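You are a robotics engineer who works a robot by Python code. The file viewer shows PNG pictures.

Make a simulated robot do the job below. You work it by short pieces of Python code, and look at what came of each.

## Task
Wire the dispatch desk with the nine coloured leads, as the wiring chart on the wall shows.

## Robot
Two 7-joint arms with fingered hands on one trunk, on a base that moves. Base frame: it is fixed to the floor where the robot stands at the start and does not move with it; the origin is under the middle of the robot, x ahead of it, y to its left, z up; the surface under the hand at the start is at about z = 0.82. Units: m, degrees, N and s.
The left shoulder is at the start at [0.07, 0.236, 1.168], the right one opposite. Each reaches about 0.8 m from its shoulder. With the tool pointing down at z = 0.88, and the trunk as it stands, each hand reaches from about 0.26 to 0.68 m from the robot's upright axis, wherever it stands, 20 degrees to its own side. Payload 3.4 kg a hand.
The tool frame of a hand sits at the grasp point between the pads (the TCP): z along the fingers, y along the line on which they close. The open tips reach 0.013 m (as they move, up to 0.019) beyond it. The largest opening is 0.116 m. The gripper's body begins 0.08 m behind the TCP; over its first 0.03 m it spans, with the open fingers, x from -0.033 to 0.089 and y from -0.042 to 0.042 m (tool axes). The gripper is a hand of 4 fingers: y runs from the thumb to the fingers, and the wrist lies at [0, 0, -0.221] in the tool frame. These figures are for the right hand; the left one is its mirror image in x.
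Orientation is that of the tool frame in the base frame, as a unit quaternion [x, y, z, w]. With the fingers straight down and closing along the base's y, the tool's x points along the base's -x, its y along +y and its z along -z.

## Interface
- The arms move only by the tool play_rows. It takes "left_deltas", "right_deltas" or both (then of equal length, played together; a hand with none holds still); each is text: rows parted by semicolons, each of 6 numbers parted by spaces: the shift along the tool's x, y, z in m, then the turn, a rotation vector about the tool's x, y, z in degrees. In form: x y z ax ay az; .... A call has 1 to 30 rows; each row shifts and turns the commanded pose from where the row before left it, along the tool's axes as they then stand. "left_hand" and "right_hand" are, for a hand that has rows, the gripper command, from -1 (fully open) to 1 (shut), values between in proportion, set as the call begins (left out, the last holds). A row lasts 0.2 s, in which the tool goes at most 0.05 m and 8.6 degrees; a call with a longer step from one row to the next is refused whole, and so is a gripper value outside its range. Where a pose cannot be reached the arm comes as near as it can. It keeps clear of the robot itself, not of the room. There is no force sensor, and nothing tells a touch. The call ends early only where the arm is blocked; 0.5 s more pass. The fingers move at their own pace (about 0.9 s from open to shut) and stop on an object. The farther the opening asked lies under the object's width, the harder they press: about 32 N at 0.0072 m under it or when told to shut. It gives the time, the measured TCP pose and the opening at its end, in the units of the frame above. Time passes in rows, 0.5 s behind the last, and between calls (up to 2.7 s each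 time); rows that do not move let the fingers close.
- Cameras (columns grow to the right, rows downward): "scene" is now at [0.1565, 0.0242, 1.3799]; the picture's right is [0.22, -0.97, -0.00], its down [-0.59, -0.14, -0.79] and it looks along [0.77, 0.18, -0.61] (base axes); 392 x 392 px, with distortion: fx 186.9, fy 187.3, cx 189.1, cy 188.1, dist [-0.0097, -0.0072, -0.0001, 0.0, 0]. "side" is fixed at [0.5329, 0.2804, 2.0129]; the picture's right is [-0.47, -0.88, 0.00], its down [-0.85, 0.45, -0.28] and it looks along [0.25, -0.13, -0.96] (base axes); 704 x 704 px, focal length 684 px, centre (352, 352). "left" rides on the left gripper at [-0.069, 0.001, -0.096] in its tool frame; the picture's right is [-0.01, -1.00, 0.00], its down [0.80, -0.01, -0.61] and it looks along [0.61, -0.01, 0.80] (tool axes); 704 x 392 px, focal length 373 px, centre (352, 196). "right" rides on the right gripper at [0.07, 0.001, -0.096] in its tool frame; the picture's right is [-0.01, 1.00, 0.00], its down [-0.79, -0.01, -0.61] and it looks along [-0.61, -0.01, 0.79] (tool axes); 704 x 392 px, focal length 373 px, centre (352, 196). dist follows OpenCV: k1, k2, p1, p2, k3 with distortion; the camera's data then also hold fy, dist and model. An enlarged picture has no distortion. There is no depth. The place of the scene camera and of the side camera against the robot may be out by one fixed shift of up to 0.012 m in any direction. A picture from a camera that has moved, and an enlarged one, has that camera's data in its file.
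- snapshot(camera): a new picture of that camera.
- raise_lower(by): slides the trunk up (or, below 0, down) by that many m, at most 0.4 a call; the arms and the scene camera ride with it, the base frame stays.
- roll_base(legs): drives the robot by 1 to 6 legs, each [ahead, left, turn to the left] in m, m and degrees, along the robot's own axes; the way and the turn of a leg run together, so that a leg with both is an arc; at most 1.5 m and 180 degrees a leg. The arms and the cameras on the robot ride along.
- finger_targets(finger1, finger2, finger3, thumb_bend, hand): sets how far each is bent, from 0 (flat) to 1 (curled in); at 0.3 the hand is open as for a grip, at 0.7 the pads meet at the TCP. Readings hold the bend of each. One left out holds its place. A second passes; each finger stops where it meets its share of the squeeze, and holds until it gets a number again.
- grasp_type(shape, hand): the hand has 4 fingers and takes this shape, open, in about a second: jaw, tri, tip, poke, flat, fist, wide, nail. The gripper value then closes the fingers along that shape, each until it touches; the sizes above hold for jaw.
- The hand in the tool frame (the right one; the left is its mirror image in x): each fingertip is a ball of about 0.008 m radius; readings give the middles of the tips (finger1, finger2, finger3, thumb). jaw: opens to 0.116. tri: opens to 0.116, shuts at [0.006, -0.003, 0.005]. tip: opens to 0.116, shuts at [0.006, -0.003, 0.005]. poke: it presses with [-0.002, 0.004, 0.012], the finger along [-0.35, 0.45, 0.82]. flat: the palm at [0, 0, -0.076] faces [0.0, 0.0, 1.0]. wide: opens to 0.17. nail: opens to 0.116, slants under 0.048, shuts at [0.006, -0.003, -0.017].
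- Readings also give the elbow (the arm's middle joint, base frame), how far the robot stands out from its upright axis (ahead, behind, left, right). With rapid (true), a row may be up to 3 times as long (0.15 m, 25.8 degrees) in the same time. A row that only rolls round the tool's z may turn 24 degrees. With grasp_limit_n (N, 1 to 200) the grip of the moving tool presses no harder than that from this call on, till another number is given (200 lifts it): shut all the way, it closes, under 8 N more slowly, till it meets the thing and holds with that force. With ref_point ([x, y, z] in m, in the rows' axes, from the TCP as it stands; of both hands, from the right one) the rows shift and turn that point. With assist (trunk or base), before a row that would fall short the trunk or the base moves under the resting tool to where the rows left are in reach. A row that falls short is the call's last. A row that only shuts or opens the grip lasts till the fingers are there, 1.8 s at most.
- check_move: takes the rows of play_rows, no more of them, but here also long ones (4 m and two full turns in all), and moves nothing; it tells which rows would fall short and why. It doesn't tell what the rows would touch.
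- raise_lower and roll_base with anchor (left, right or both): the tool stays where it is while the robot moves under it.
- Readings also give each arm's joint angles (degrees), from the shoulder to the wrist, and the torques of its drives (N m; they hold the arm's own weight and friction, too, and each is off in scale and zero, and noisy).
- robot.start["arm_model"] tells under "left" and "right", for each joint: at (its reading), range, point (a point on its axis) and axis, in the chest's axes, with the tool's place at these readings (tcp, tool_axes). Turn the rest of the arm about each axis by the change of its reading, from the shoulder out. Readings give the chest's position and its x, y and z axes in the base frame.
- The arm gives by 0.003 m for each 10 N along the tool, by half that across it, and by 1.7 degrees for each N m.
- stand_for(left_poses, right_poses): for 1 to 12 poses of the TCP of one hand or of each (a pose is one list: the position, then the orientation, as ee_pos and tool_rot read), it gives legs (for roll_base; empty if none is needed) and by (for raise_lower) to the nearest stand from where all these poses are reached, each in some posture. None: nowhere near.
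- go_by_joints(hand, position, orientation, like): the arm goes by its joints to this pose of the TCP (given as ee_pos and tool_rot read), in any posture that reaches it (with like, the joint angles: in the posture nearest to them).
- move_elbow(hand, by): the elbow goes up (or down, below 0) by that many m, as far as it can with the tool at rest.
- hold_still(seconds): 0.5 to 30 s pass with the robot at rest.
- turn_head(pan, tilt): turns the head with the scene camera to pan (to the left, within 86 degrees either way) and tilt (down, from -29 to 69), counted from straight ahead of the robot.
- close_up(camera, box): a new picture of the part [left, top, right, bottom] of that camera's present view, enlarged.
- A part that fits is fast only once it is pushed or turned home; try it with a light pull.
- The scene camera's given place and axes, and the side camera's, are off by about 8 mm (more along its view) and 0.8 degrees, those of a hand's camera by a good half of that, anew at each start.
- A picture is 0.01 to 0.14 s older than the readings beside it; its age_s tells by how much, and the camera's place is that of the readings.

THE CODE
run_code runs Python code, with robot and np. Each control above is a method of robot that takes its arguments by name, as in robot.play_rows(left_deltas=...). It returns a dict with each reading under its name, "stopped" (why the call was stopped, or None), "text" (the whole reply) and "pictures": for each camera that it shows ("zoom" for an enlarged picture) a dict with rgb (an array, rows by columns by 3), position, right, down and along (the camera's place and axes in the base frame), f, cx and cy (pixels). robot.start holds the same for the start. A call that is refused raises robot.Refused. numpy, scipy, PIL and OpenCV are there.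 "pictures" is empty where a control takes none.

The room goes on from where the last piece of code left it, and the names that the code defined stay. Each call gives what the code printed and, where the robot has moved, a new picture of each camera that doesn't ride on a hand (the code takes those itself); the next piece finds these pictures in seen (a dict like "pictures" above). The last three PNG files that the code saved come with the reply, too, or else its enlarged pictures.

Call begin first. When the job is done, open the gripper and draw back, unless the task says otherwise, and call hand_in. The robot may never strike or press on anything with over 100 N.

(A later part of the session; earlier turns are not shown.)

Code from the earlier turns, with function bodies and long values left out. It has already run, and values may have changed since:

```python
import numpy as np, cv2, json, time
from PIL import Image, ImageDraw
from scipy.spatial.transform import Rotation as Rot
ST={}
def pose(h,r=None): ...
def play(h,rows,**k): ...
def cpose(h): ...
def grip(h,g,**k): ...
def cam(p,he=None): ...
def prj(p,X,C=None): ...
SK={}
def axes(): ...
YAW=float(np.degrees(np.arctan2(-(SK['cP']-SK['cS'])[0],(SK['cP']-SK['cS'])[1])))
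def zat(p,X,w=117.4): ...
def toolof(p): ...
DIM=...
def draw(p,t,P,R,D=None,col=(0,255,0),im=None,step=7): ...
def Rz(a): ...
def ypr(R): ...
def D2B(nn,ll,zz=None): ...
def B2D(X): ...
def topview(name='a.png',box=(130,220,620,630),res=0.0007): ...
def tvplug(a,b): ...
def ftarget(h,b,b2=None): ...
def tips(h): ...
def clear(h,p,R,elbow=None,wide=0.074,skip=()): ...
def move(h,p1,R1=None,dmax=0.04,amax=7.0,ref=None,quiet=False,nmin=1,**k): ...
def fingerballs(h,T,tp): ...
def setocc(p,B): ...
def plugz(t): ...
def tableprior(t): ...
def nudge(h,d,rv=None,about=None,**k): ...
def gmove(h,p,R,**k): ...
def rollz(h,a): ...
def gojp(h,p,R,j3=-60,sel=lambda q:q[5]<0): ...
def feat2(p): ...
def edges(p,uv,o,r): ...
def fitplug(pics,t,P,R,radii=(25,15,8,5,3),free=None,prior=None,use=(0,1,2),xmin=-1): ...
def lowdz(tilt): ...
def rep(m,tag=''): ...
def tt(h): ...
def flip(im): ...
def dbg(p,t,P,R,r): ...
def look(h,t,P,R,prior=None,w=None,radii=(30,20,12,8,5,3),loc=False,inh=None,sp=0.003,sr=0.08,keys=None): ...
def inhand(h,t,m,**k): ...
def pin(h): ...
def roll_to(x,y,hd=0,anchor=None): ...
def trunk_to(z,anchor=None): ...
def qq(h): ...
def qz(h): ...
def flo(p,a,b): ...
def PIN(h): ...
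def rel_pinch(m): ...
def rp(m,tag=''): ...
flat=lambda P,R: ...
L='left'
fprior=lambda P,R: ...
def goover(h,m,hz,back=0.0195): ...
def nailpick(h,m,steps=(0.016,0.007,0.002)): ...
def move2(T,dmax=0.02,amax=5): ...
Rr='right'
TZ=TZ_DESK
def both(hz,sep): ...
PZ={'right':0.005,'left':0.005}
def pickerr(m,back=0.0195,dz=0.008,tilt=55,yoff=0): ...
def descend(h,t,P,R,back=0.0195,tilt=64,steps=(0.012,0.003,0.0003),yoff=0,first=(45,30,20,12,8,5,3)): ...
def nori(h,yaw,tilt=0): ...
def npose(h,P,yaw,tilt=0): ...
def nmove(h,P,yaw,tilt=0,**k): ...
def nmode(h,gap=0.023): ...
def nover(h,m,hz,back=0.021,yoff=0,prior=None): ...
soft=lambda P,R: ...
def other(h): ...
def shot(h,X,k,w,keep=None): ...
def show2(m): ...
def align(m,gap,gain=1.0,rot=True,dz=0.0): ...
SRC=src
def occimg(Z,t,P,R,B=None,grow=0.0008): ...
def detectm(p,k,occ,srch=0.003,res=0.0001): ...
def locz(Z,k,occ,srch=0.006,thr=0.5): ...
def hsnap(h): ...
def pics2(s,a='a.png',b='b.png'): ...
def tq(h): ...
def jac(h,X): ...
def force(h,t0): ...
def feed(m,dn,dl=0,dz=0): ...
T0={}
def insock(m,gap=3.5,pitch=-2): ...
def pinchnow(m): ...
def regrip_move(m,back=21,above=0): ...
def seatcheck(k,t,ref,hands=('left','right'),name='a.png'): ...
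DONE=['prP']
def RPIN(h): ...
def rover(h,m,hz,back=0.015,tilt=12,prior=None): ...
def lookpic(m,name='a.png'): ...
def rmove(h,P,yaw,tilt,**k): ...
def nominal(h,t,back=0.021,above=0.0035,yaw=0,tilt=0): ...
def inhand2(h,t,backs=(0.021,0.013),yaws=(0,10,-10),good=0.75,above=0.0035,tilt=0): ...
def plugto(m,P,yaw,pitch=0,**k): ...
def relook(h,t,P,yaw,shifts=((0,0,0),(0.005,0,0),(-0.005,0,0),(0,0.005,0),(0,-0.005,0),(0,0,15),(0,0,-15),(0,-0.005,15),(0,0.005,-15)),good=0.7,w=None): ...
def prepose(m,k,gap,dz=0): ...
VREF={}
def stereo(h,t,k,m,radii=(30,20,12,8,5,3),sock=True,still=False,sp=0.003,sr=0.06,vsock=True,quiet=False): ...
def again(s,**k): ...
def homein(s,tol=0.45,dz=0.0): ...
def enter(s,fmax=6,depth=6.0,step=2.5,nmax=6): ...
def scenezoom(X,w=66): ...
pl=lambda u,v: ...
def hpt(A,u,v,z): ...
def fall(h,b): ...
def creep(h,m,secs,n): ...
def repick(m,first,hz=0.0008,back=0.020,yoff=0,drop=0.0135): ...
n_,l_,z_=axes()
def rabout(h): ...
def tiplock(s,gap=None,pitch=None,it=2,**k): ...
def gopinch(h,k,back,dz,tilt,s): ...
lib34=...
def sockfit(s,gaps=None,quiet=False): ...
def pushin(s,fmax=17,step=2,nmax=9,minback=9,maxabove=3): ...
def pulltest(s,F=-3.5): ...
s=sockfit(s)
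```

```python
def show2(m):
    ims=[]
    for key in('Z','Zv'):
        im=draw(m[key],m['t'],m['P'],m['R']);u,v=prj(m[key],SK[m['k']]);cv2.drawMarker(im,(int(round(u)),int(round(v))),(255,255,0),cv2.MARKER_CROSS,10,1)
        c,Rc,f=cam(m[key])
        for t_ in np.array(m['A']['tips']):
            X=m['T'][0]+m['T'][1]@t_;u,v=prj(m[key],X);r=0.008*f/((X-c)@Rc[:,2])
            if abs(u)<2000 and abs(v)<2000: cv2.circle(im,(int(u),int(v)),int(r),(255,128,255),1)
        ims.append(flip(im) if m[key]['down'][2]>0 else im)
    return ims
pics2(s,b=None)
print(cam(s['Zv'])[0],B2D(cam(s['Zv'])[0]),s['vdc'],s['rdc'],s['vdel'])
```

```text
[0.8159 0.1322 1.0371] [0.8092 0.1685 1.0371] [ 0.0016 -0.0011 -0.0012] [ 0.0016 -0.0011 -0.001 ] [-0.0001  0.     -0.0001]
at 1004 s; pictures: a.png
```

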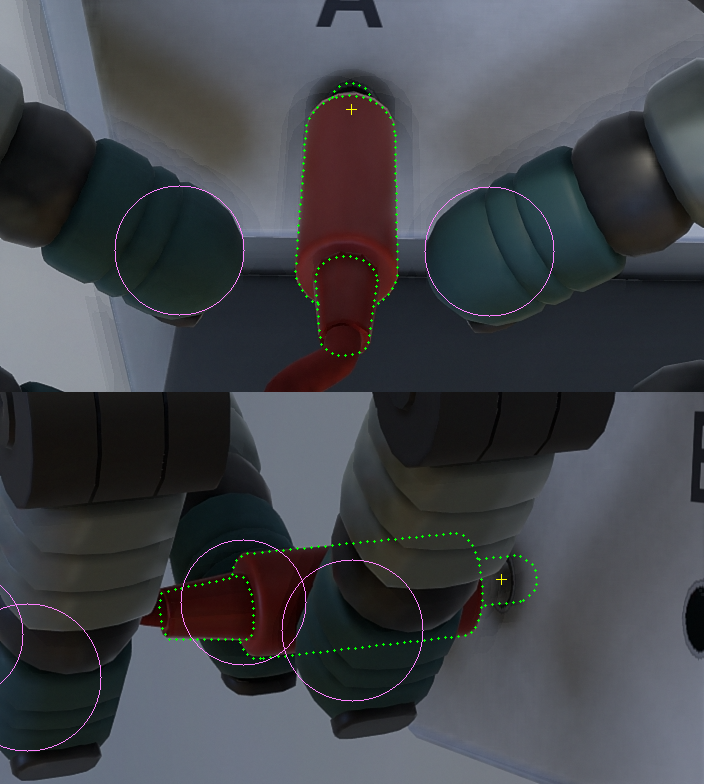

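```python
ray=s['P']-cam(s['Z'])[0];ray/=np.linalg.norm(ray);s['adc']=s['adc']+0.0033*ray
feed(s,-1,-1.4,2)
T0[L]=tq(L)
grip(L,1,grasp_limit_n=25);print((tips(L)*1000).round(1).tolist(),force(L,T0[L]))
s=sockfit(s);pics2(s,'b.png',None)
feed(s,0,0,1.0)
s=pushin(s)
pics2(s,b=None)
```

```text
fed -1 moved [-1.  -1.   0.6] F [0.6 0.1 2.2]
[[-19.3, 7.3, -14.2], [19.2, 13.2, -16.9], [19.5, -12.8, -16.9], [-19.6, -4.5, -15.0]] [ 0.4  0.4 -0.6]
q [0.63, 0.31] depth 7.8 ypr [-1.5 -6.2  0.2] pinch [23.7  0.5  0.2] adc [0.3 0.5 0.3]
  fed 0 moved [ 0.  -0.1  0.4] F [1.2 0.3 0.9]
  fed 2 moved [0.2 0.3 0.5] F [3.9 0.3 0. ]
q [0.81, 0.82] depth 3.7 ypr [-0.6  2.7 -0. ] pinch [20.7  0.6 -2.3] adc [-0.9  0.5 -0. ]
  fed 2 moved [ 0.7 -0.1  1.1] F [8.4 0.6 0.1]
q [0.83, 0.83] depth 3.9 ypr [-0.7  2.8 -0. ] pinch [20.2  0.6 -2.4] adc [-0.9  1.3  0.1]
  fed 2 moved [ 1.3  0.4 -0.7] F [10.9  0.3  0.2]
q [0.87, 0.74] depth 5.2 ypr [-0.2  2.6  0. ] pinch [20.1  0.6 -2.3] adc [-0.9 -0.2 -1.2]
  fed 2 moved [ 2.9 -0.9 -0.4] F [8.7 0.3 0.5]
q [0.85, 0.8] depth 8.6 ypr [-0.3  2.1  0. ] pinch [20.1  0.6 -2.2] adc [-0.5  0.6 -0.3]
  fed 2 moved [1.  0.3 0.5] F [11.5  0.8  1.7]
q [0.88, 0.81] depth 9.2 ypr [-0.7  3.5 -0. ] pinch [20.   0.6 -2.2] adc [0.1 0.8 0.6]
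  fed 2 moved [ 0.4 -0.   0.1] F [14.9  1.   2.8]
q [0.86, 0.8] depth 9.1 ypr [-0.7  3.6 -0. ] pinch [19.6  0.6 -2. ] adc [0.  0.8 0.6]
  fed 2 moved [1.1 0.  0.1] F [19.8  1.9  4.2]
q [0.88, 0.69] depth 9.1 ypr [-0.6  3.1 -0. ] pinch [18.8  0.5 -2.1] adc [-0.8  1.1  0.3]
at 1012 s; pictures: scene, side, b.png, a.png
```

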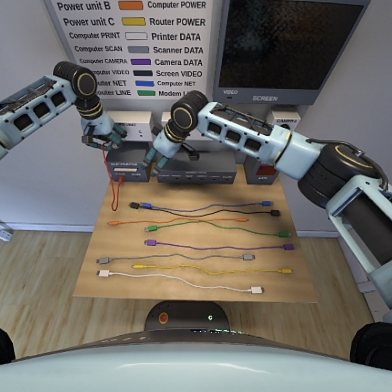

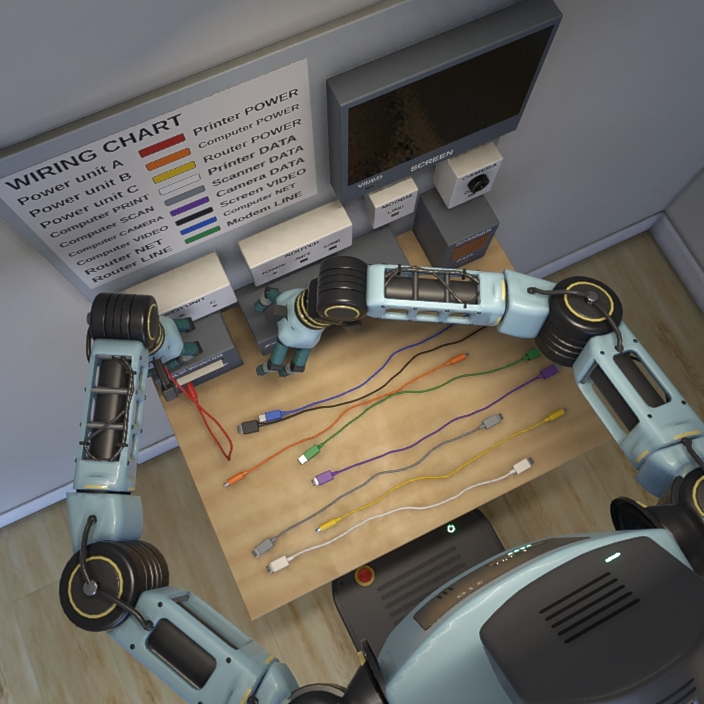

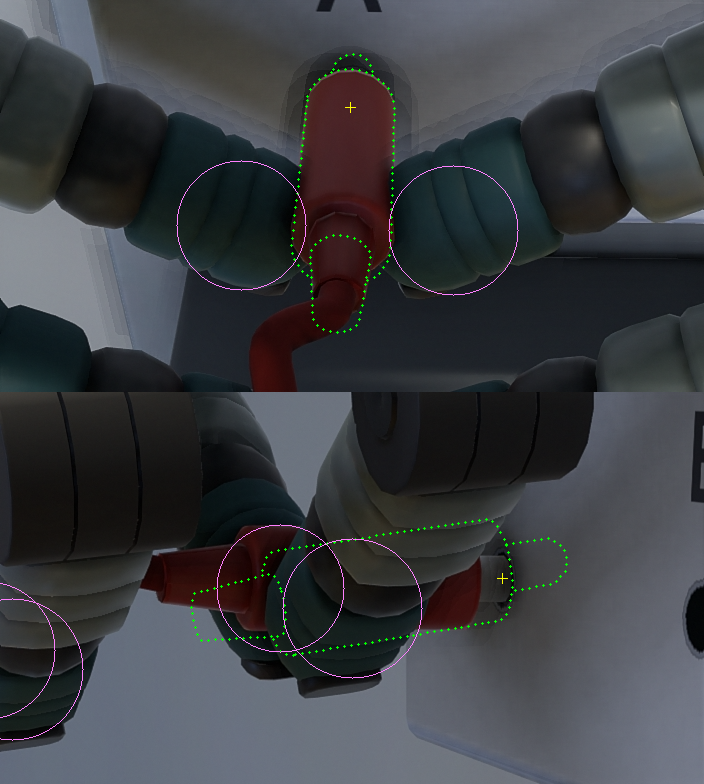

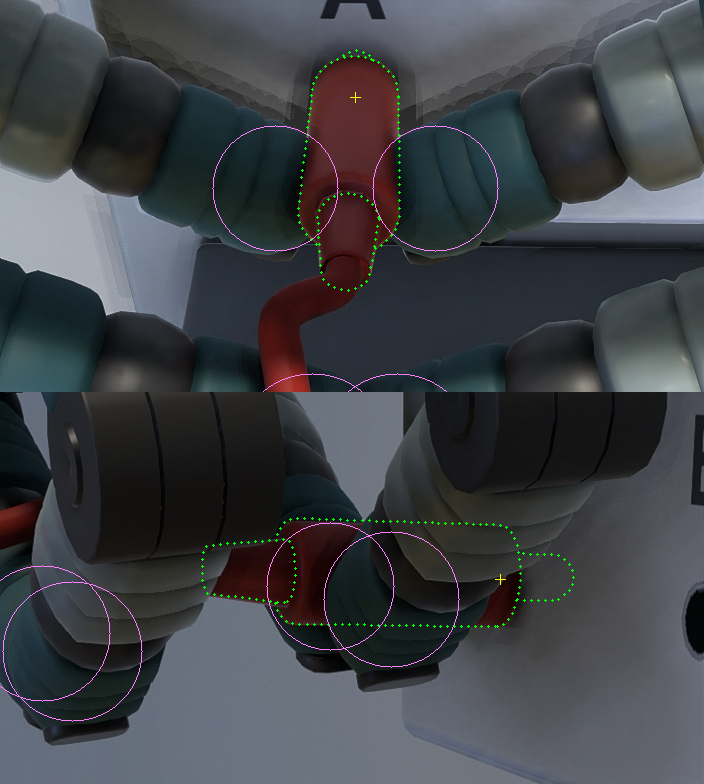

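```python
s=pulltest(s)
grip(L,1-2*0.034/0.116,grasp_limit_n=200);play(L,[[0]*6]*2);print((tips(L)*1000).round(1).tolist())
nudge(L,-0.008*n_+0.004*l_+0.004*z_,dmax=0.005)
A=hsnap(L);V=hsnap(Rr);Image.fromarray(np.vstack([flip(A['rgb']),flip(V['rgb'])])).save('a.png')
```

```text
fed -3.5 moved [ 0.3 -0.7 -0.1] F [10.6  0.2  2.9]
  fed -3.5 moved [-0.6  0.5 -0.1] F [3.1 0.2 1.6]
  fed -2 moved [-1.7 -1.  -1.2] F [-2.6  0.2  1.3]
  fed -2 moved [-0.4 -0.1  0.2] F [-6.1  0.1  0.5]
q [0.83, 0.72] depth 9.1 ypr [-0.1  3.6  0. ] pinch [20.5  0.5 -2.6] adc [-0.9  0.  -0.2]
  fed 1.5 moved [-0.   0.   0.2] F [-4.7  0.5  0.9]
[[-18.6, 25.1, -16.7], [18.8, 25.7, -17.6], [19.3, -24.8, -16.6], [-18.6, -25.0, -16.4]]
at 1018 s; pictures: scene, side, a.png
```

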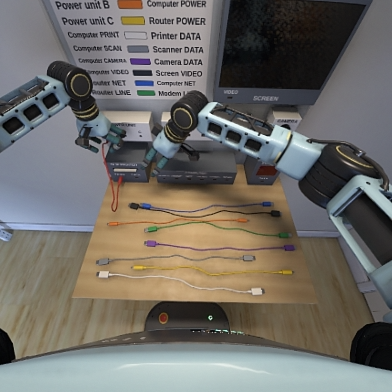

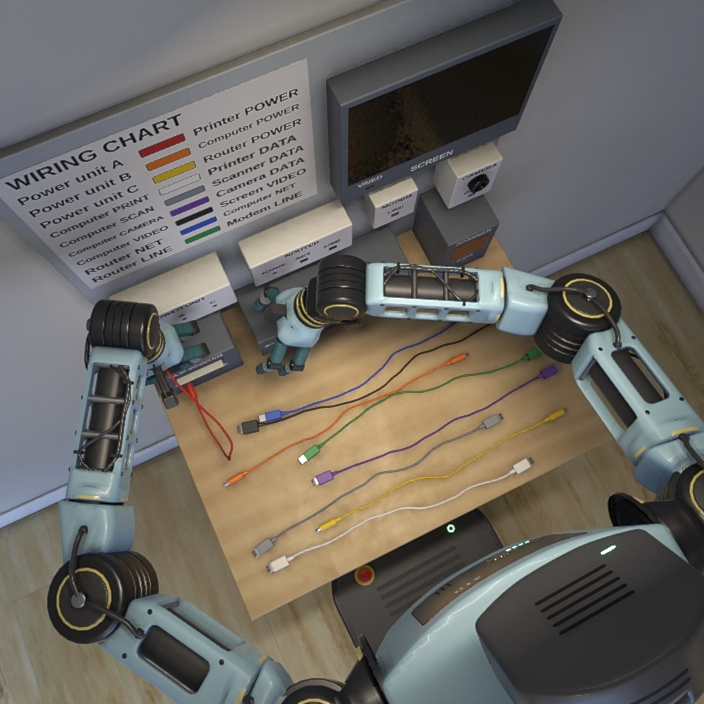

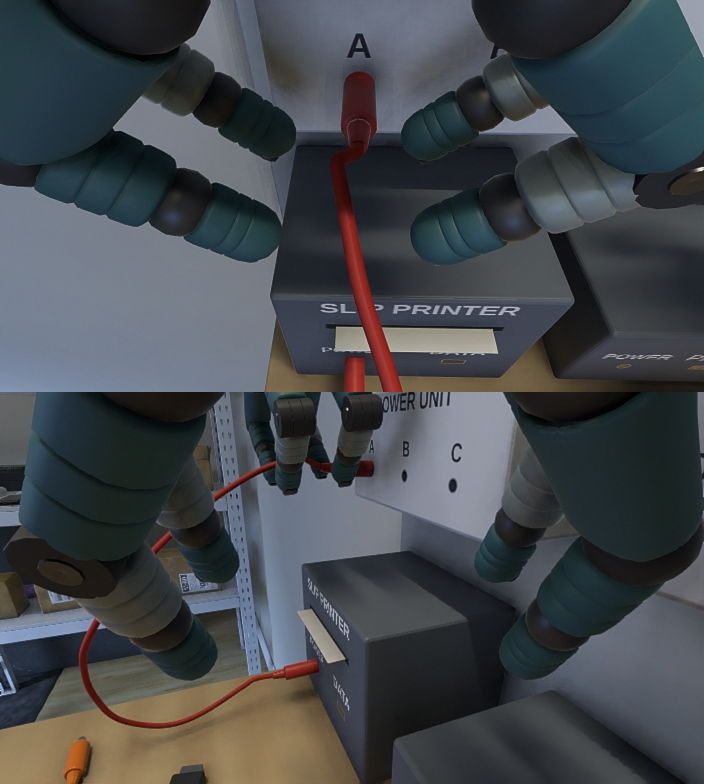

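```python
DONE.append('pA')
nudge(L,0.04*z_-0.01*n_,dmax=0.01)
p_,R_=cpose(Rr);pl_,Rl_=cpose(L)
move2({L:(pl_+[-0.10,0.03,0.03],Rl_),Rr:(p_+[-0.10,-0.25,0.08],Rz(-15)@R_)},dmax=0.035)
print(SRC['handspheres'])
for k_ in ['prD','cV','cC','sc','pB','rN','rL','mL','cam','scr']:
    out=[]
    for back,tilt in ((27,0),(27,4),(21,0),(21,8),(21,15)):
        p_,R_=npose(L,SK[k_]-back/1000*n_+0.004*z_,YAW,tilt);c_=clear(L,p_,R_)[0];out.append((back,tilt,c_))
    print(k_,out)
_=topview()
```

```text
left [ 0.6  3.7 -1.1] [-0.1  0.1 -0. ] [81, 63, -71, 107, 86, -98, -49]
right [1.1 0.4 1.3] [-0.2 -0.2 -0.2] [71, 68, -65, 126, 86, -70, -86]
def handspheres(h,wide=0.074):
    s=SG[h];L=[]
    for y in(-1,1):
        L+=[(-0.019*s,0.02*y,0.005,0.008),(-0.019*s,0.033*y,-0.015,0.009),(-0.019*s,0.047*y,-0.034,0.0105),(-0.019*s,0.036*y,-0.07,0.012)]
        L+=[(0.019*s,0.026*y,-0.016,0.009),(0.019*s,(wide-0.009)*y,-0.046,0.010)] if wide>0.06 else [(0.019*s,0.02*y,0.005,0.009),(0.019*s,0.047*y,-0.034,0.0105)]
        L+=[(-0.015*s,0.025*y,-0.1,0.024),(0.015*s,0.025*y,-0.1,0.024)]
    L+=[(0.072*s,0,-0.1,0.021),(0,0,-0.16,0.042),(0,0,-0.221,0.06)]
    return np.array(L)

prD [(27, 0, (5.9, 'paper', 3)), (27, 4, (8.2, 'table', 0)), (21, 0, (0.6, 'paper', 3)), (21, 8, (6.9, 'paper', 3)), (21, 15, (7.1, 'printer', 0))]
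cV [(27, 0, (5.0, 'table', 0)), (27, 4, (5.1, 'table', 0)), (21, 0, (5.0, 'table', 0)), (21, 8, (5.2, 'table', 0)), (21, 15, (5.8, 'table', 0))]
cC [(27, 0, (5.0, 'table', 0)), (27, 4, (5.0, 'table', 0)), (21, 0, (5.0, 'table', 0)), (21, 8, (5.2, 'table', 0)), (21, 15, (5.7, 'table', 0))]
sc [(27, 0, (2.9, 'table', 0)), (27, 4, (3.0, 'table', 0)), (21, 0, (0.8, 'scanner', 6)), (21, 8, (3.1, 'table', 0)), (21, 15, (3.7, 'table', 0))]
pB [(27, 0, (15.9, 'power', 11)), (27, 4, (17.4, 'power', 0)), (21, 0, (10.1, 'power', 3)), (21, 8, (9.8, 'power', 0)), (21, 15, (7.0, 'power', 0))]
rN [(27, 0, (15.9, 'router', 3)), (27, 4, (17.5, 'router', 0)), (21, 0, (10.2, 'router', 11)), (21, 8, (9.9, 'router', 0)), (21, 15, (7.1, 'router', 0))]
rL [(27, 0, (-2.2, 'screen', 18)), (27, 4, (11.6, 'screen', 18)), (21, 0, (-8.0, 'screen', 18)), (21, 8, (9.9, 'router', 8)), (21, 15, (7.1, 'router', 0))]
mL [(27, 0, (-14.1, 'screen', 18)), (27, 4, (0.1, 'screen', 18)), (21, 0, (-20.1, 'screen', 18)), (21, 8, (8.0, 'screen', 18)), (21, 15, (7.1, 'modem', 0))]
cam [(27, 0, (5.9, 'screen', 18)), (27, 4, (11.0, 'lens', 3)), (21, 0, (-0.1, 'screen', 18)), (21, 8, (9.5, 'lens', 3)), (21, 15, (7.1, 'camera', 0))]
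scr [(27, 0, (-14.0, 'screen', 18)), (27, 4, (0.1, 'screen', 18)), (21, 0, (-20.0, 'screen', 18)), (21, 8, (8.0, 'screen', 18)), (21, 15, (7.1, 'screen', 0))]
at 1023 s; pictures: scene, side, a.png
```

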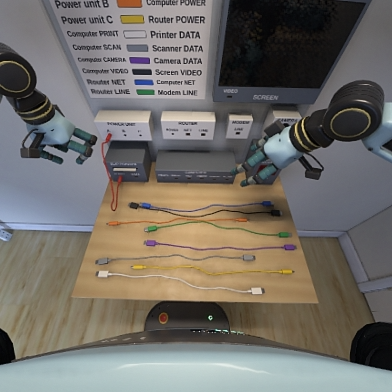

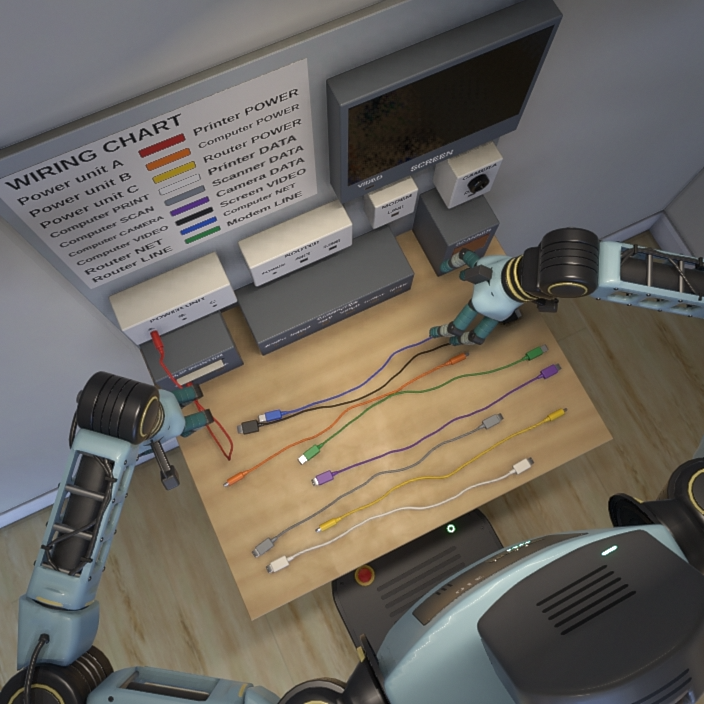

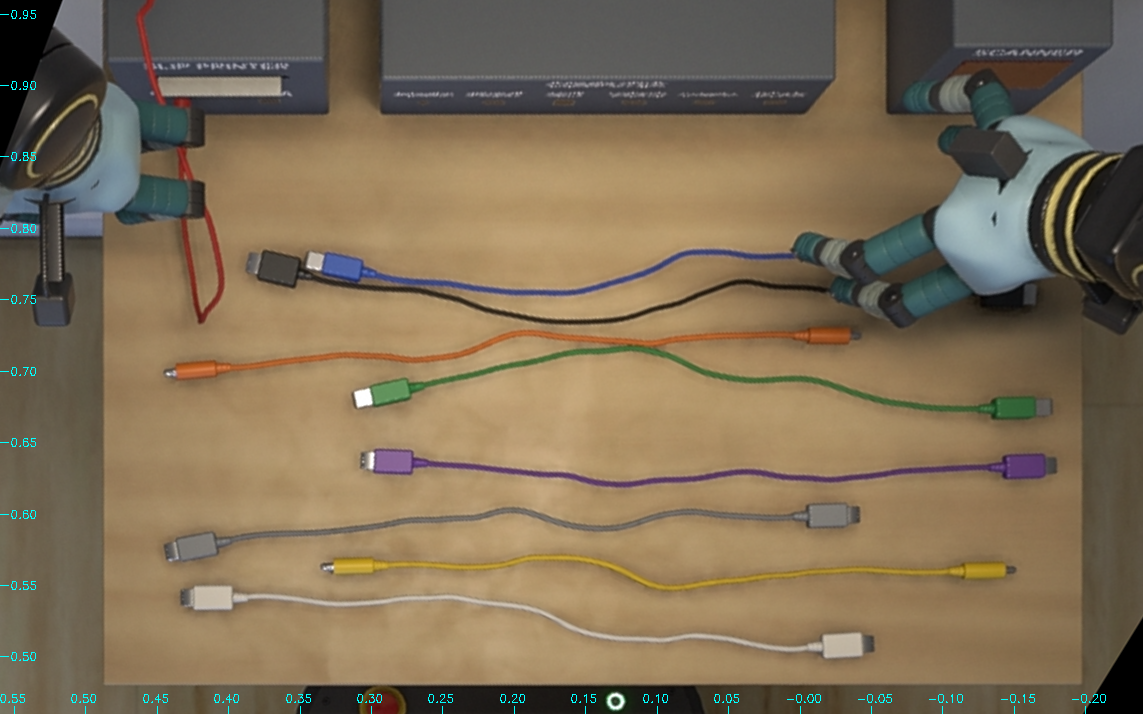

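```python
lib35='''
WID=dict(bar=0.012,rj=0.0147,hd=0.02075,usb=0.0167)
def goabove(h,t,P,yaw,gap=None,z=0.04,back=0.020,via=None):
    nmode(h,gap or WID[t]+0.009)
    G=np.array(P,float)-back*Rz(yaw)[:,0];G[2]=plugz(t)+z
    cur=pin(h);hi=max(cur[2],G[2]+0.06) if via is None else via
    nmove(h,[G[0],G[1],hi],yaw,quiet=True);nmove(h,G,yaw,dmax=0.03)
    return relook(h,t,P,yaw,w=200)
'''
open('lib35.py','w').write(lib35);exec(lib35)
roll_to(0.30,-0.02,0)
P,yw=tvplug((322,264),(362,270));print(B2D(P),yw)
m=goabove(L,'rj',P,yw,gap=0.026)
for hz in (0.018,0.0095):
    m=nover(L,m,hz,back=0.016)
lookpic(m)
```

```text
base (0.3036, -0.021, -1.1) None
[0.7747 0.3343 0.8239] 78.91185987956581
tips [[-18.9, 21.2, -17.8], [18.6, 20.9, -17.9], [18.8, -21.2, -16.4], [-18.6, -21.1, -17.6]]
left err mm [-1.1  2.4 -0.4] deg [ 0.2 -0.   0. ] q [60, 55, -80, 92, 72, -75, 28] elbow [0.54 0.42 1.16]
 q [0.77] P [0.789  0.3    0.8244] ypr [75.7   0.6   0.26] pinch back/side/above [23.32  3.62 39.19] tips [[20.2, -17.6], [-21.2, -16.4]]
 q [0.81] P [0.7894 0.2989 0.8245] ypr [75.57  0.75 -0.32] pinch back/side/above [15.67 -1.77 15.92] tips [[20.2, -17.6], [-21.2, -16.4]]
 q [0.87] P [0.7897 0.2972 0.8262] ypr [75.62  0.98  0.02] pinch back/side/above [14.57 -0.31  7.3 ] tips [[20.2, -17.6], [-21.2, -16.4]]
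at 1036 s; pictures: scene, side, a.png
```

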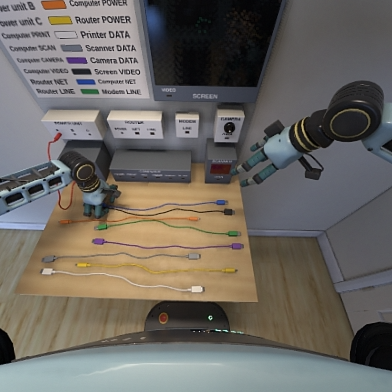

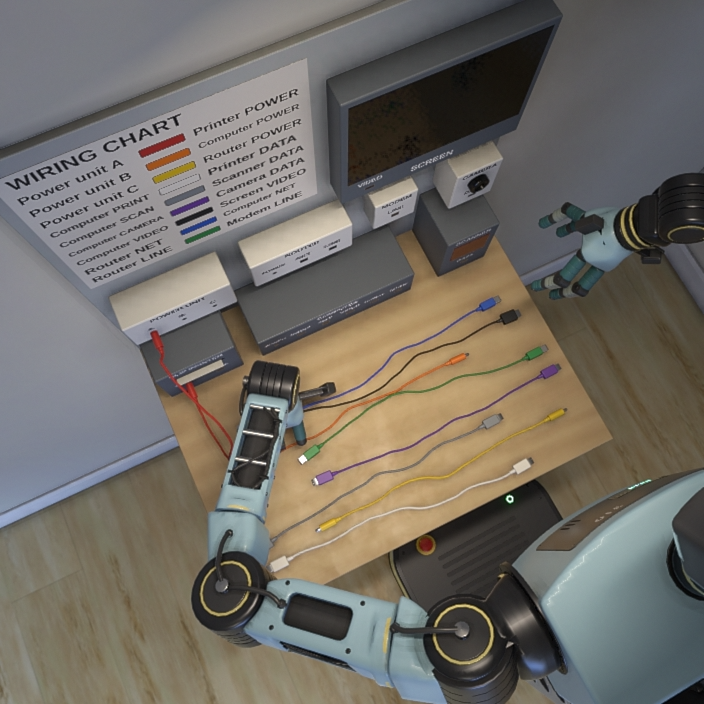

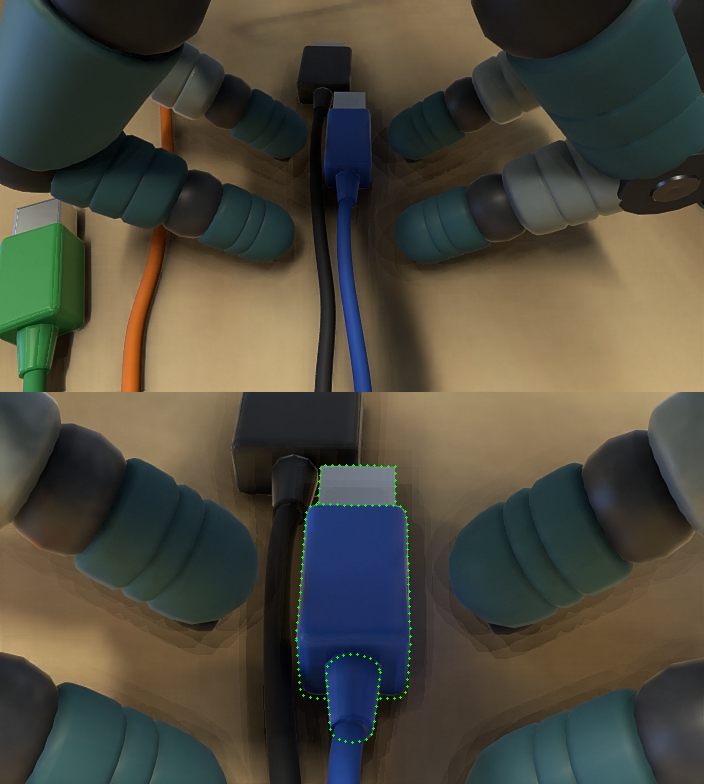

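```python
n_,l_,z_=axes()
nudge(L,0.0022*z_,dmax=0.005);grip(L,1-2*0.017/0.116);print((tips(L)*1000).round(1).tolist())
nudge(L,0.024*n_-0.004*l_,rv=np.radians(6)*z_,dmax=0.004)
nudge(L,-0.003*n_,dmax=0.004);grip(L,1-2*0.022/0.116)
m=relook(L,'rj',m['P']+0.021*n_-0.003*l_,80);lookpic(m)
```

```text
[[-18.4, 11.0, -21.6], [19.3, 10.0, -21.8], [18.7, -9.7, -22.0], [-19.1, -11.6, -19.9]]
 q [0.1] P [0.8034 0.2979 0.8252] ypr [85.28  0.    0.02] pinch back/side/above [19.3   7.07 15.89] tips [[19.5, -17.4], [-19.0, -17.1]]
at 1041 s; pictures: scene, side, a.png
```

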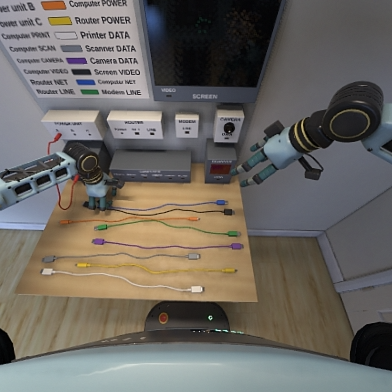

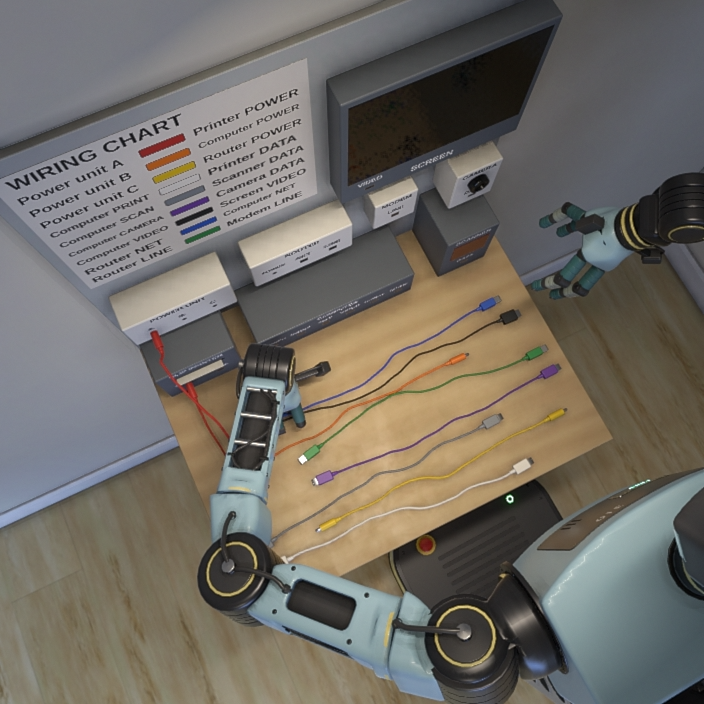

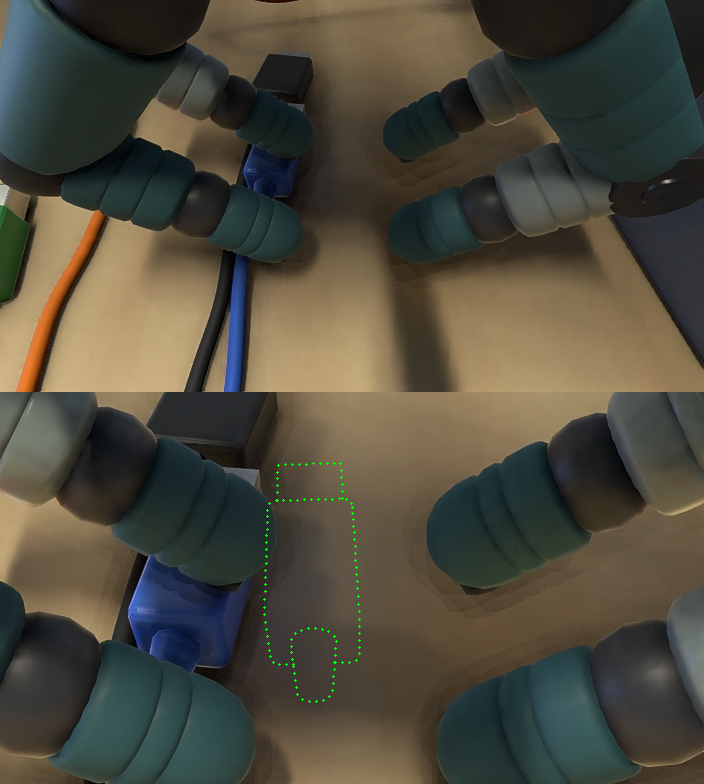

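```python
nudge(L,0.02*z_,dmax=0.006)
P,yw=tvplug((322,264),(362,270))
nmove(L,P-0.018*Rz(76)[:,0]+[0,0,0.035],76,quiet=True)
m=relook(L,'rj',P,76,w=200);lookpic(m)
for g_ in (0.026,0.020):
    grip(L,1-2*g_/0.116);print(g_,ST['clock'],(tips(L)[1:3,1:]*1000).round(1).tolist())
    for i_ in range(2): play(L,[[0]*6]);print('   ',ST['clock'],(tips(L)[1:3,1:]*1000).round(1).tolist())
```

```text
q [0.22] P [0.7895 0.2921 0.8253] ypr [79.92 -0.01  0.05] pinch back/side/above [13.92 -1.02 32.37] tips [[19.5, -17.4], [-19.0, -17.1]]
0.026 1043.5 [[20.7, -16.4], [-21.0, -17.0]]
    1043.8 [[20.7, -16.4], [-21.0, -17.0]]
    1044.1 [[20.7, -16.4], [-21.0, -17.0]]
0.02 1045.0 [[17.0, -18.6], [-16.7, -18.4]]
    1045.3 [[17.0, -17.4], [-17.5, -16.7]]
    1045.6 [[18.4, -16.9], [-18.2, -17.1]]
at 1046 s; pictures: scene, side, a.png
```

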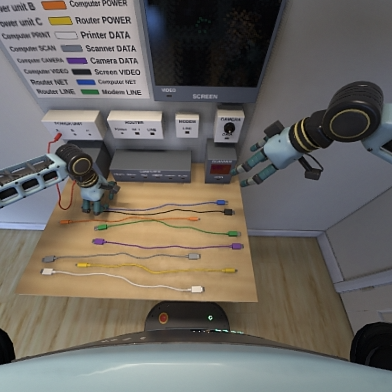

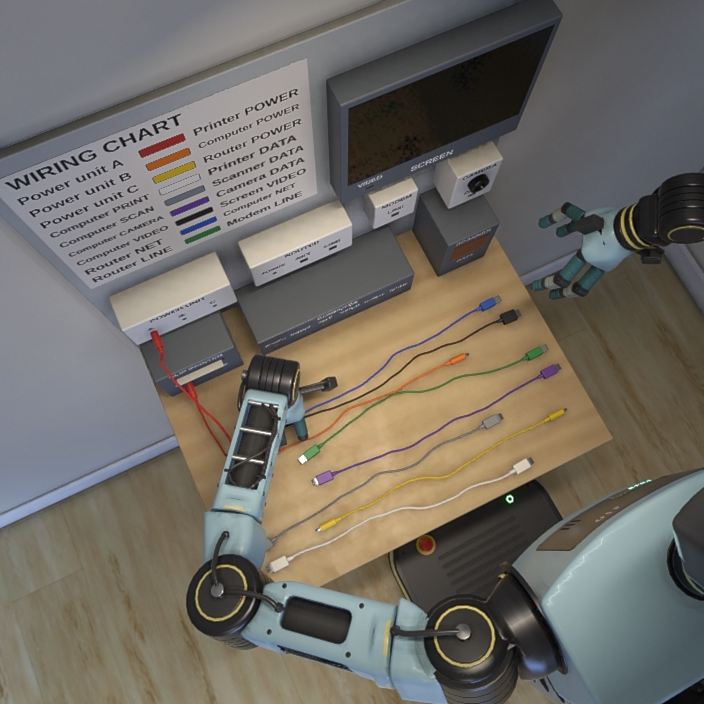

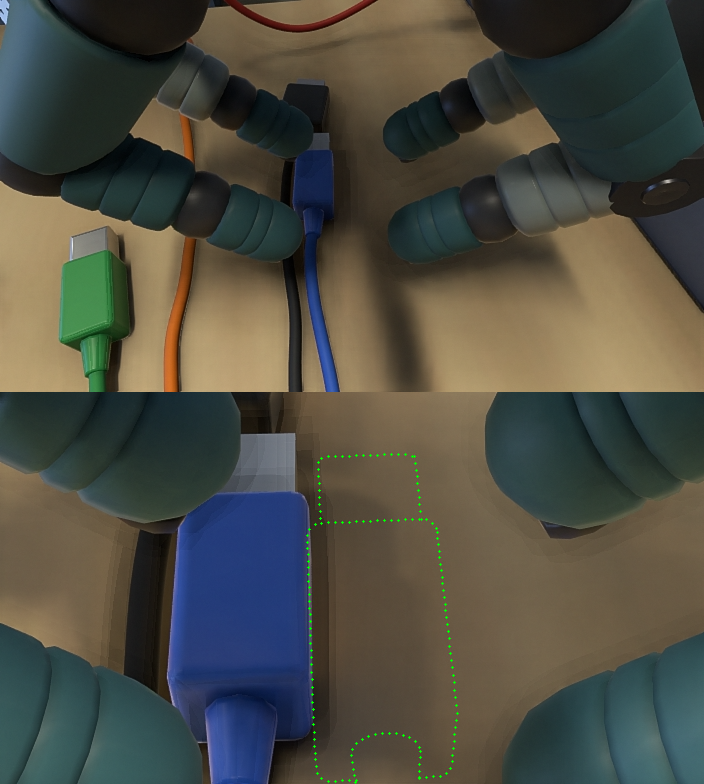

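```python
lib36='''
SH=[(0,0,0)]+[(a,b,y) for a,b,y in [(0,0.006,0),(0,-0.006,0),(0.006,0,0),(-0.006,0,0),(0,0.012,0),(0,-0.012,0),(0,0,15),(0,0,-15),(0.006,0.009,0),(0.006,-0.009,0),(-0.006,0.009,0),(-0.006,-0.009,0),(0.012,0,0),(-0.012,0,0),(0,-0.006,15),(0,0.006,-15),(0,-0.006,-15),(0,0.006,15)]]
def relook(h,t,P,yaw,shifts=SH,good=0.68,w=None):
    A=hsnap(h);T=toolof(A);P=np.array([P[0],P[1],plugz(t)]);X=P-Rz(yaw)[:,0]*0.012
    Z=zat(A,X,w=w or max(117.4,0.066*373/np.linalg.norm(X-cam(A)[0])*704/392));setocc(Z,fingerballs(h,T,A['tips']));best=None
    for a,b,y in shifts:
        R0=Rz(yaw+y);P1,R1,D,q=fitplug([Z],t,X+Rz(yaw)@[a,b,0]+R0[:,0]*0.012,R0,radii=(45,30,20,12,8,5,3),prior=tableprior(t))
        if q and (best is None or q[0]>best[2][0]): best=(P1,R1,q)
        if best and best[2][0]>good: break
    P,R,q=best;m=dict(P=P,R=R,q=q,T=T,Z=Z,A=A,t=t,h=h,Pt=T[1].T@(P-T[0]),Rt=T[1].T@R)
    print('q',q,'nl',B2D(P)[:2].round(4),'yaw',ypr(R)[0].round(1),'pinch',rel_pinch(m).round(1));return m
def nover(h,m,hz,back=0.021,yoff=0,tilt=0,side=0):
    if m['q'][0]<0.45: raise RuntimeError('poor fit')
    p,R=m['T'];yw=ypr(m['R'])[0];G=m['P']-back*m['R'][:,0]+side*m['R'][:,1];G[2]=0.5*(m['P'][2]+plugz(m['t']))+hz
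    tp=np.array(m['A']['tips']);c=PIN(h)+[0,tp[:,1].mean(),0]
    nudge(h,G-(p+R@c),Rot.from_matrix(nori(h,yw+yoff,tilt)@R.T).as_rotvec(),dmax=0.008)
    return relook(h,m['t'],m['P'],yw)
def setgap(h,gap,wait=3):
    grip(h,1-2*gap/0.116,grasp_limit_n=200);play(h,[[0]*6]*wait)
'''
open('lib36.py','w').write(lib36);exec(lib36)
m=relook(L,'rj',P,76,w=260)
for hz in (0.018,0.0088):
    m=nover(L,m,hz,back=0.016)
lookpic(m,'b.png')
for i_ in range(2):
    nudge(L,0.013*n_-0.002*l_,rv=np.radians(3)*z_,dmax=0.003)
    m=relook(L,'rj',pin(L)+0.016*m['R'][:,0]-0.003*n_,ypr(m['R'])[0])
lookpic(m)
```

```text
q [0.8] nl [0.7615 0.3345] yaw 79.4 pinch [19.5 14.  32.2]
q [0.89] nl [0.7615 0.3343] yaw 79.0 pinch [14.8 -0.2 16.6]
q [0.85] nl [0.7622 0.3332] yaw 79.1 pinch [17.4  1.2  7.6]
q [0.89] nl [0.7713 0.3341] yaw 82.7 pinch [18.7  2.9  6.9]
q [0.83] nl [0.7869 0.3357] yaw 80.6 pinch [22.8  3.3  8.8]
at 1050 s; pictures: scene, side, b.png, a.png
```

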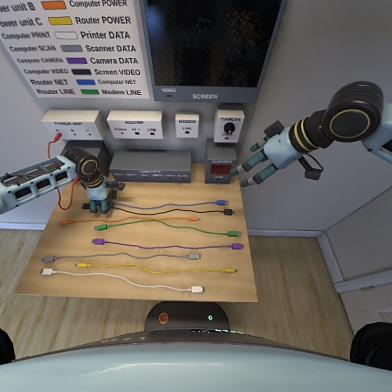

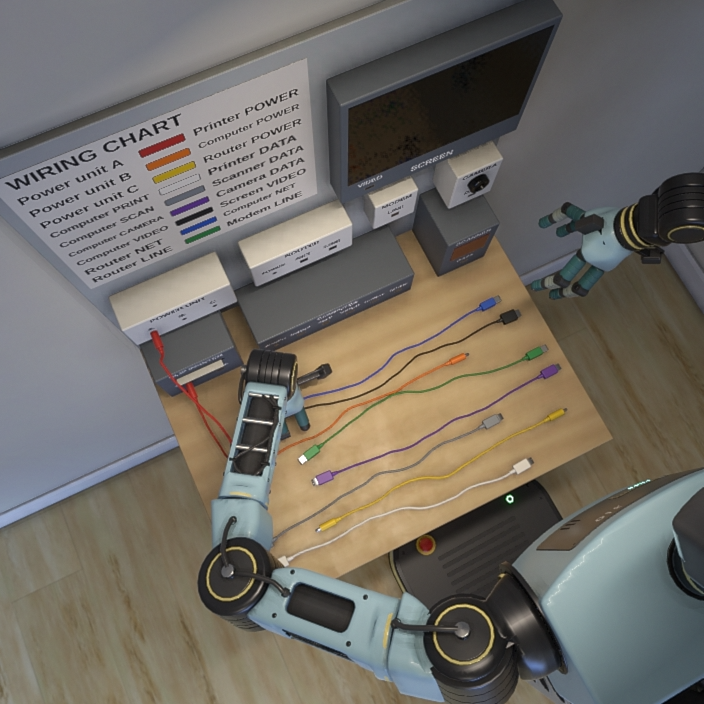

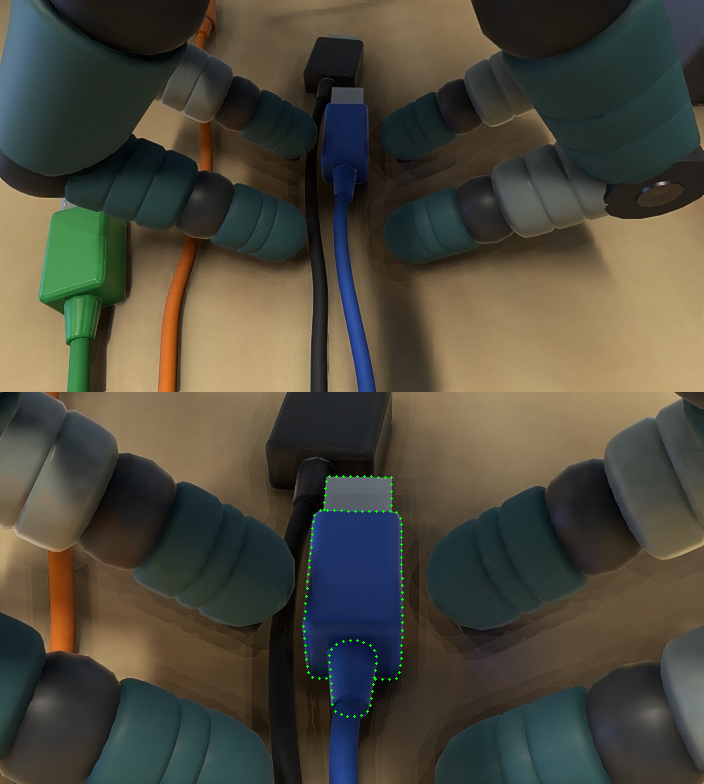

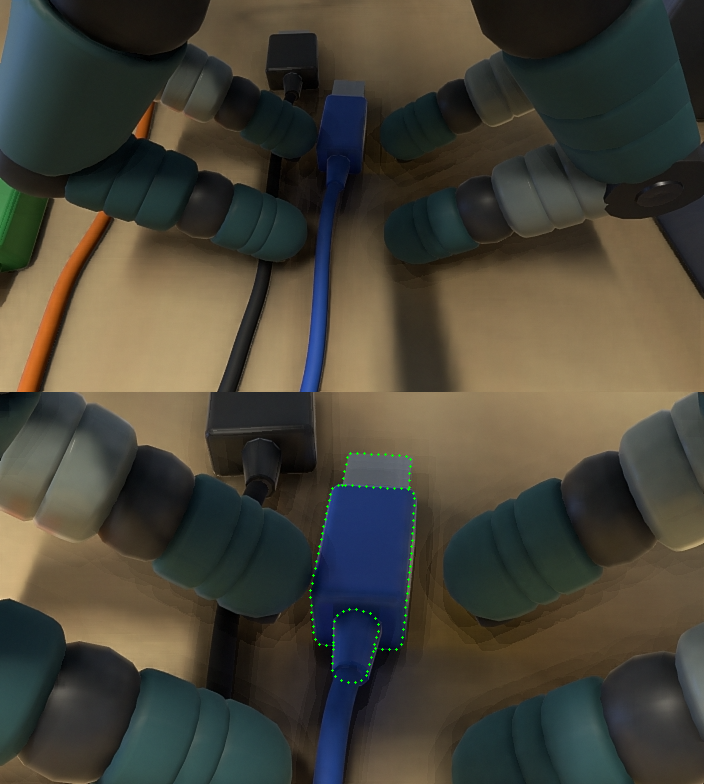

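```python
nudge(L,0.009*n_+0.002*l_,rv=np.radians(-3)*z_,dmax=0.003)
m=relook(L,'rj',pin(L)+0.02*m['R'][:,0]-0.003*n_,ypr(m['R'])[0])
m=nover(L,m,0.006,back=0.020);m=nover(L,m,0.003,back=0.020)
lookpic(m,'b.png')
def shutlift(m,F=15,first=5,up=0.016):
    h=m['h'];grip(h,1,grasp_limit_n=first);print((tips(h)*1000).round(1).tolist())
    if F!=first: play(h,[[0]*6],grasp_limit_n=F)
    nudge(h,[0,0,up],dmax=0.006);print((tips(h)*1000).round(1).tolist())
    return inhand2(h,m['t'],backs=(0.020,0.014),above=0.0102-(plugz(m['t'])-TZ))
m=shutlift(m);lookpic(m)
```

```text
q [0.81] nl [0.7942 0.336 ] yaw 78.3 pinch [20.8  3.2  8.6]
q [0.88] nl [0.794  0.3338] yaw 78.2 pinch [18.6  0.5  4. ]
q [0.86] nl [0.7939 0.3336] yaw 78.4 pinch [18.6 -0.   1.7]
[[-18.0, 8.4, -17.3], [18.4, 13.5, -17.8], [18.9, -12.7, -17.4], [-19.8, -5.6, -17.5]]
[[-19.6, 6.2, -17.4], [19.6, 12.8, -18.6], [19.0, -12.2, -17.7], [-18.7, -5.9, -18.3]]
in hand q [0.89] pinch [20.96  0.21  3.61] yaw/pitch/roll in hand [ 0.82  1.13 -0.68]
at 1057 s; pictures: scene, side, b.png, a.png
```

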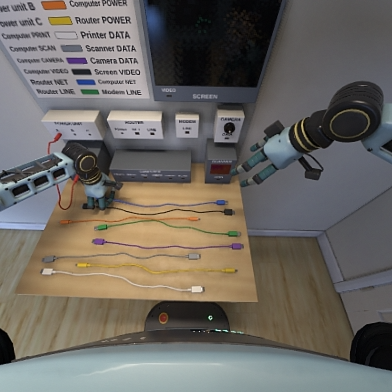

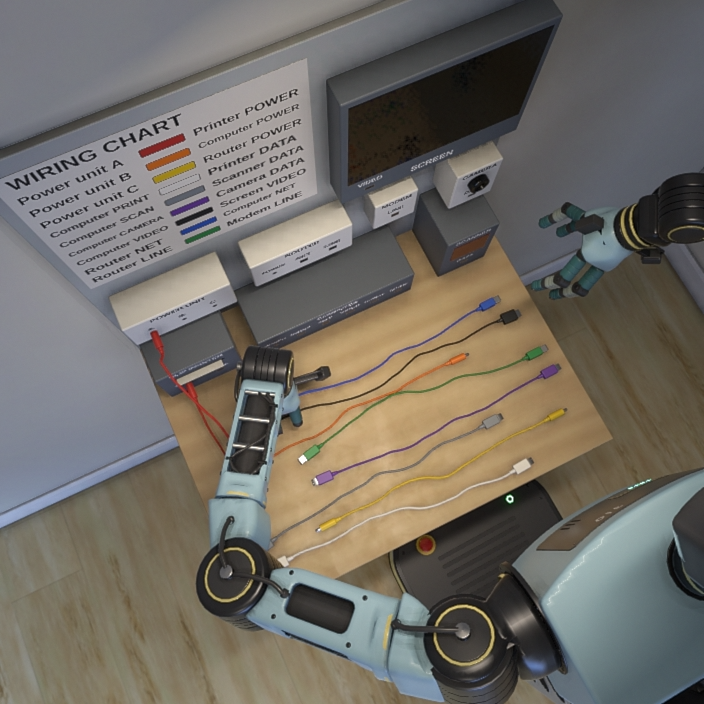

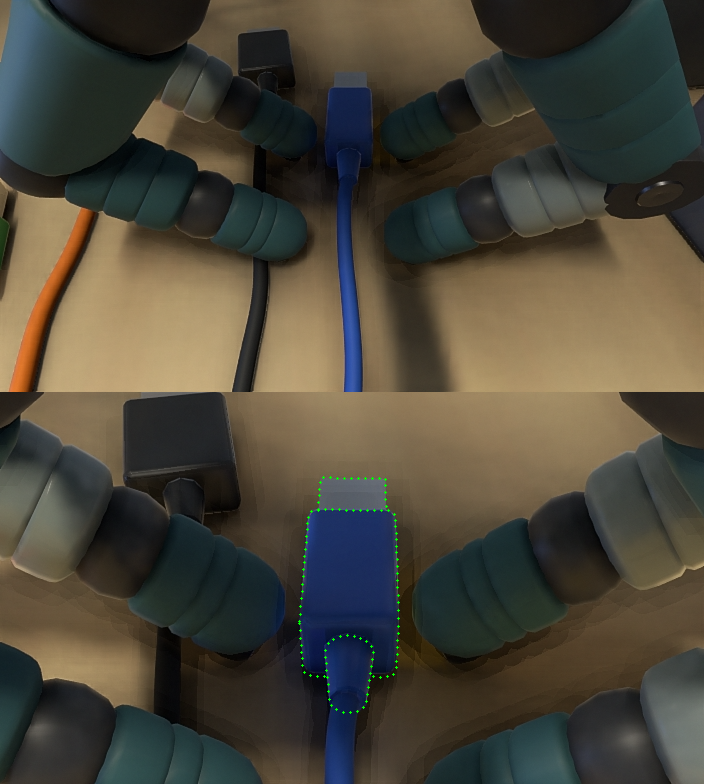

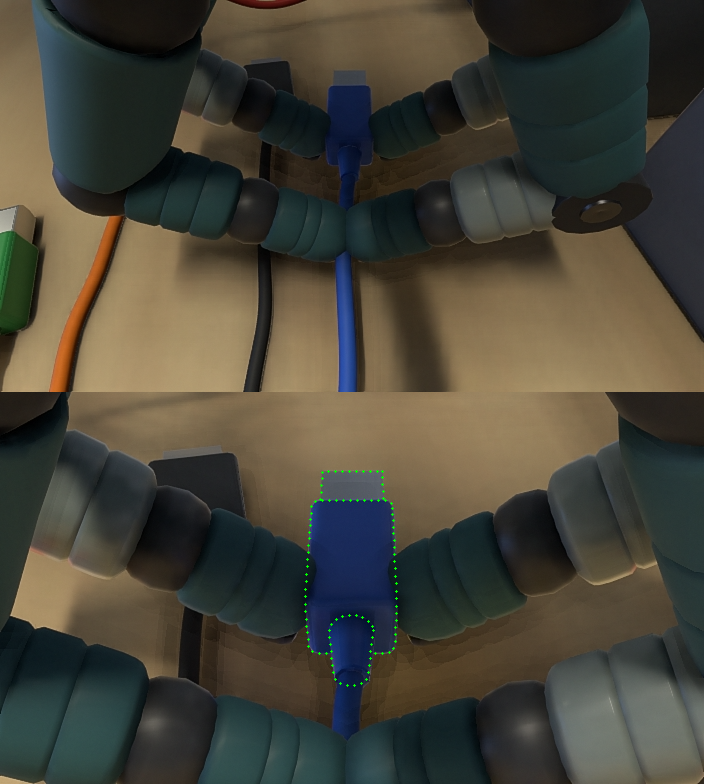

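```python
nudge(L,-0.01*n_+0.05*z_,dmax=0.015)
plugto(m,D2B(0.765,0.30,0.91),45,dmax=0.02,amax=6,quiet=True)
plugto(m,D2B(0.78,0.22,0.915),10,dmax=0.015,amax=6,quiet=True)
plugto(m,D2B(0.835,0.168,0.875),YAW,dmax=0.015,amax=6)
m=inhand(L,'rj',m);rp(m)
_=topview()
```

```text
left err mm [-1.   2.8 -2.8] deg [-0.1  0.   0.2] q [67, 36, -86, 87, 70, -79, -40] elbow [0.6  0.35 1.15]
 q [0.9] P [0.8429 0.1257 0.8746] ypr [-2.32 -0.02  0.4 ] pinch back/side/above [21.59  0.06  4.08] tips [[12.8, -18.6], [-12.2, -17.7]]
at 1063 s; pictures: scene, side, a.png
```

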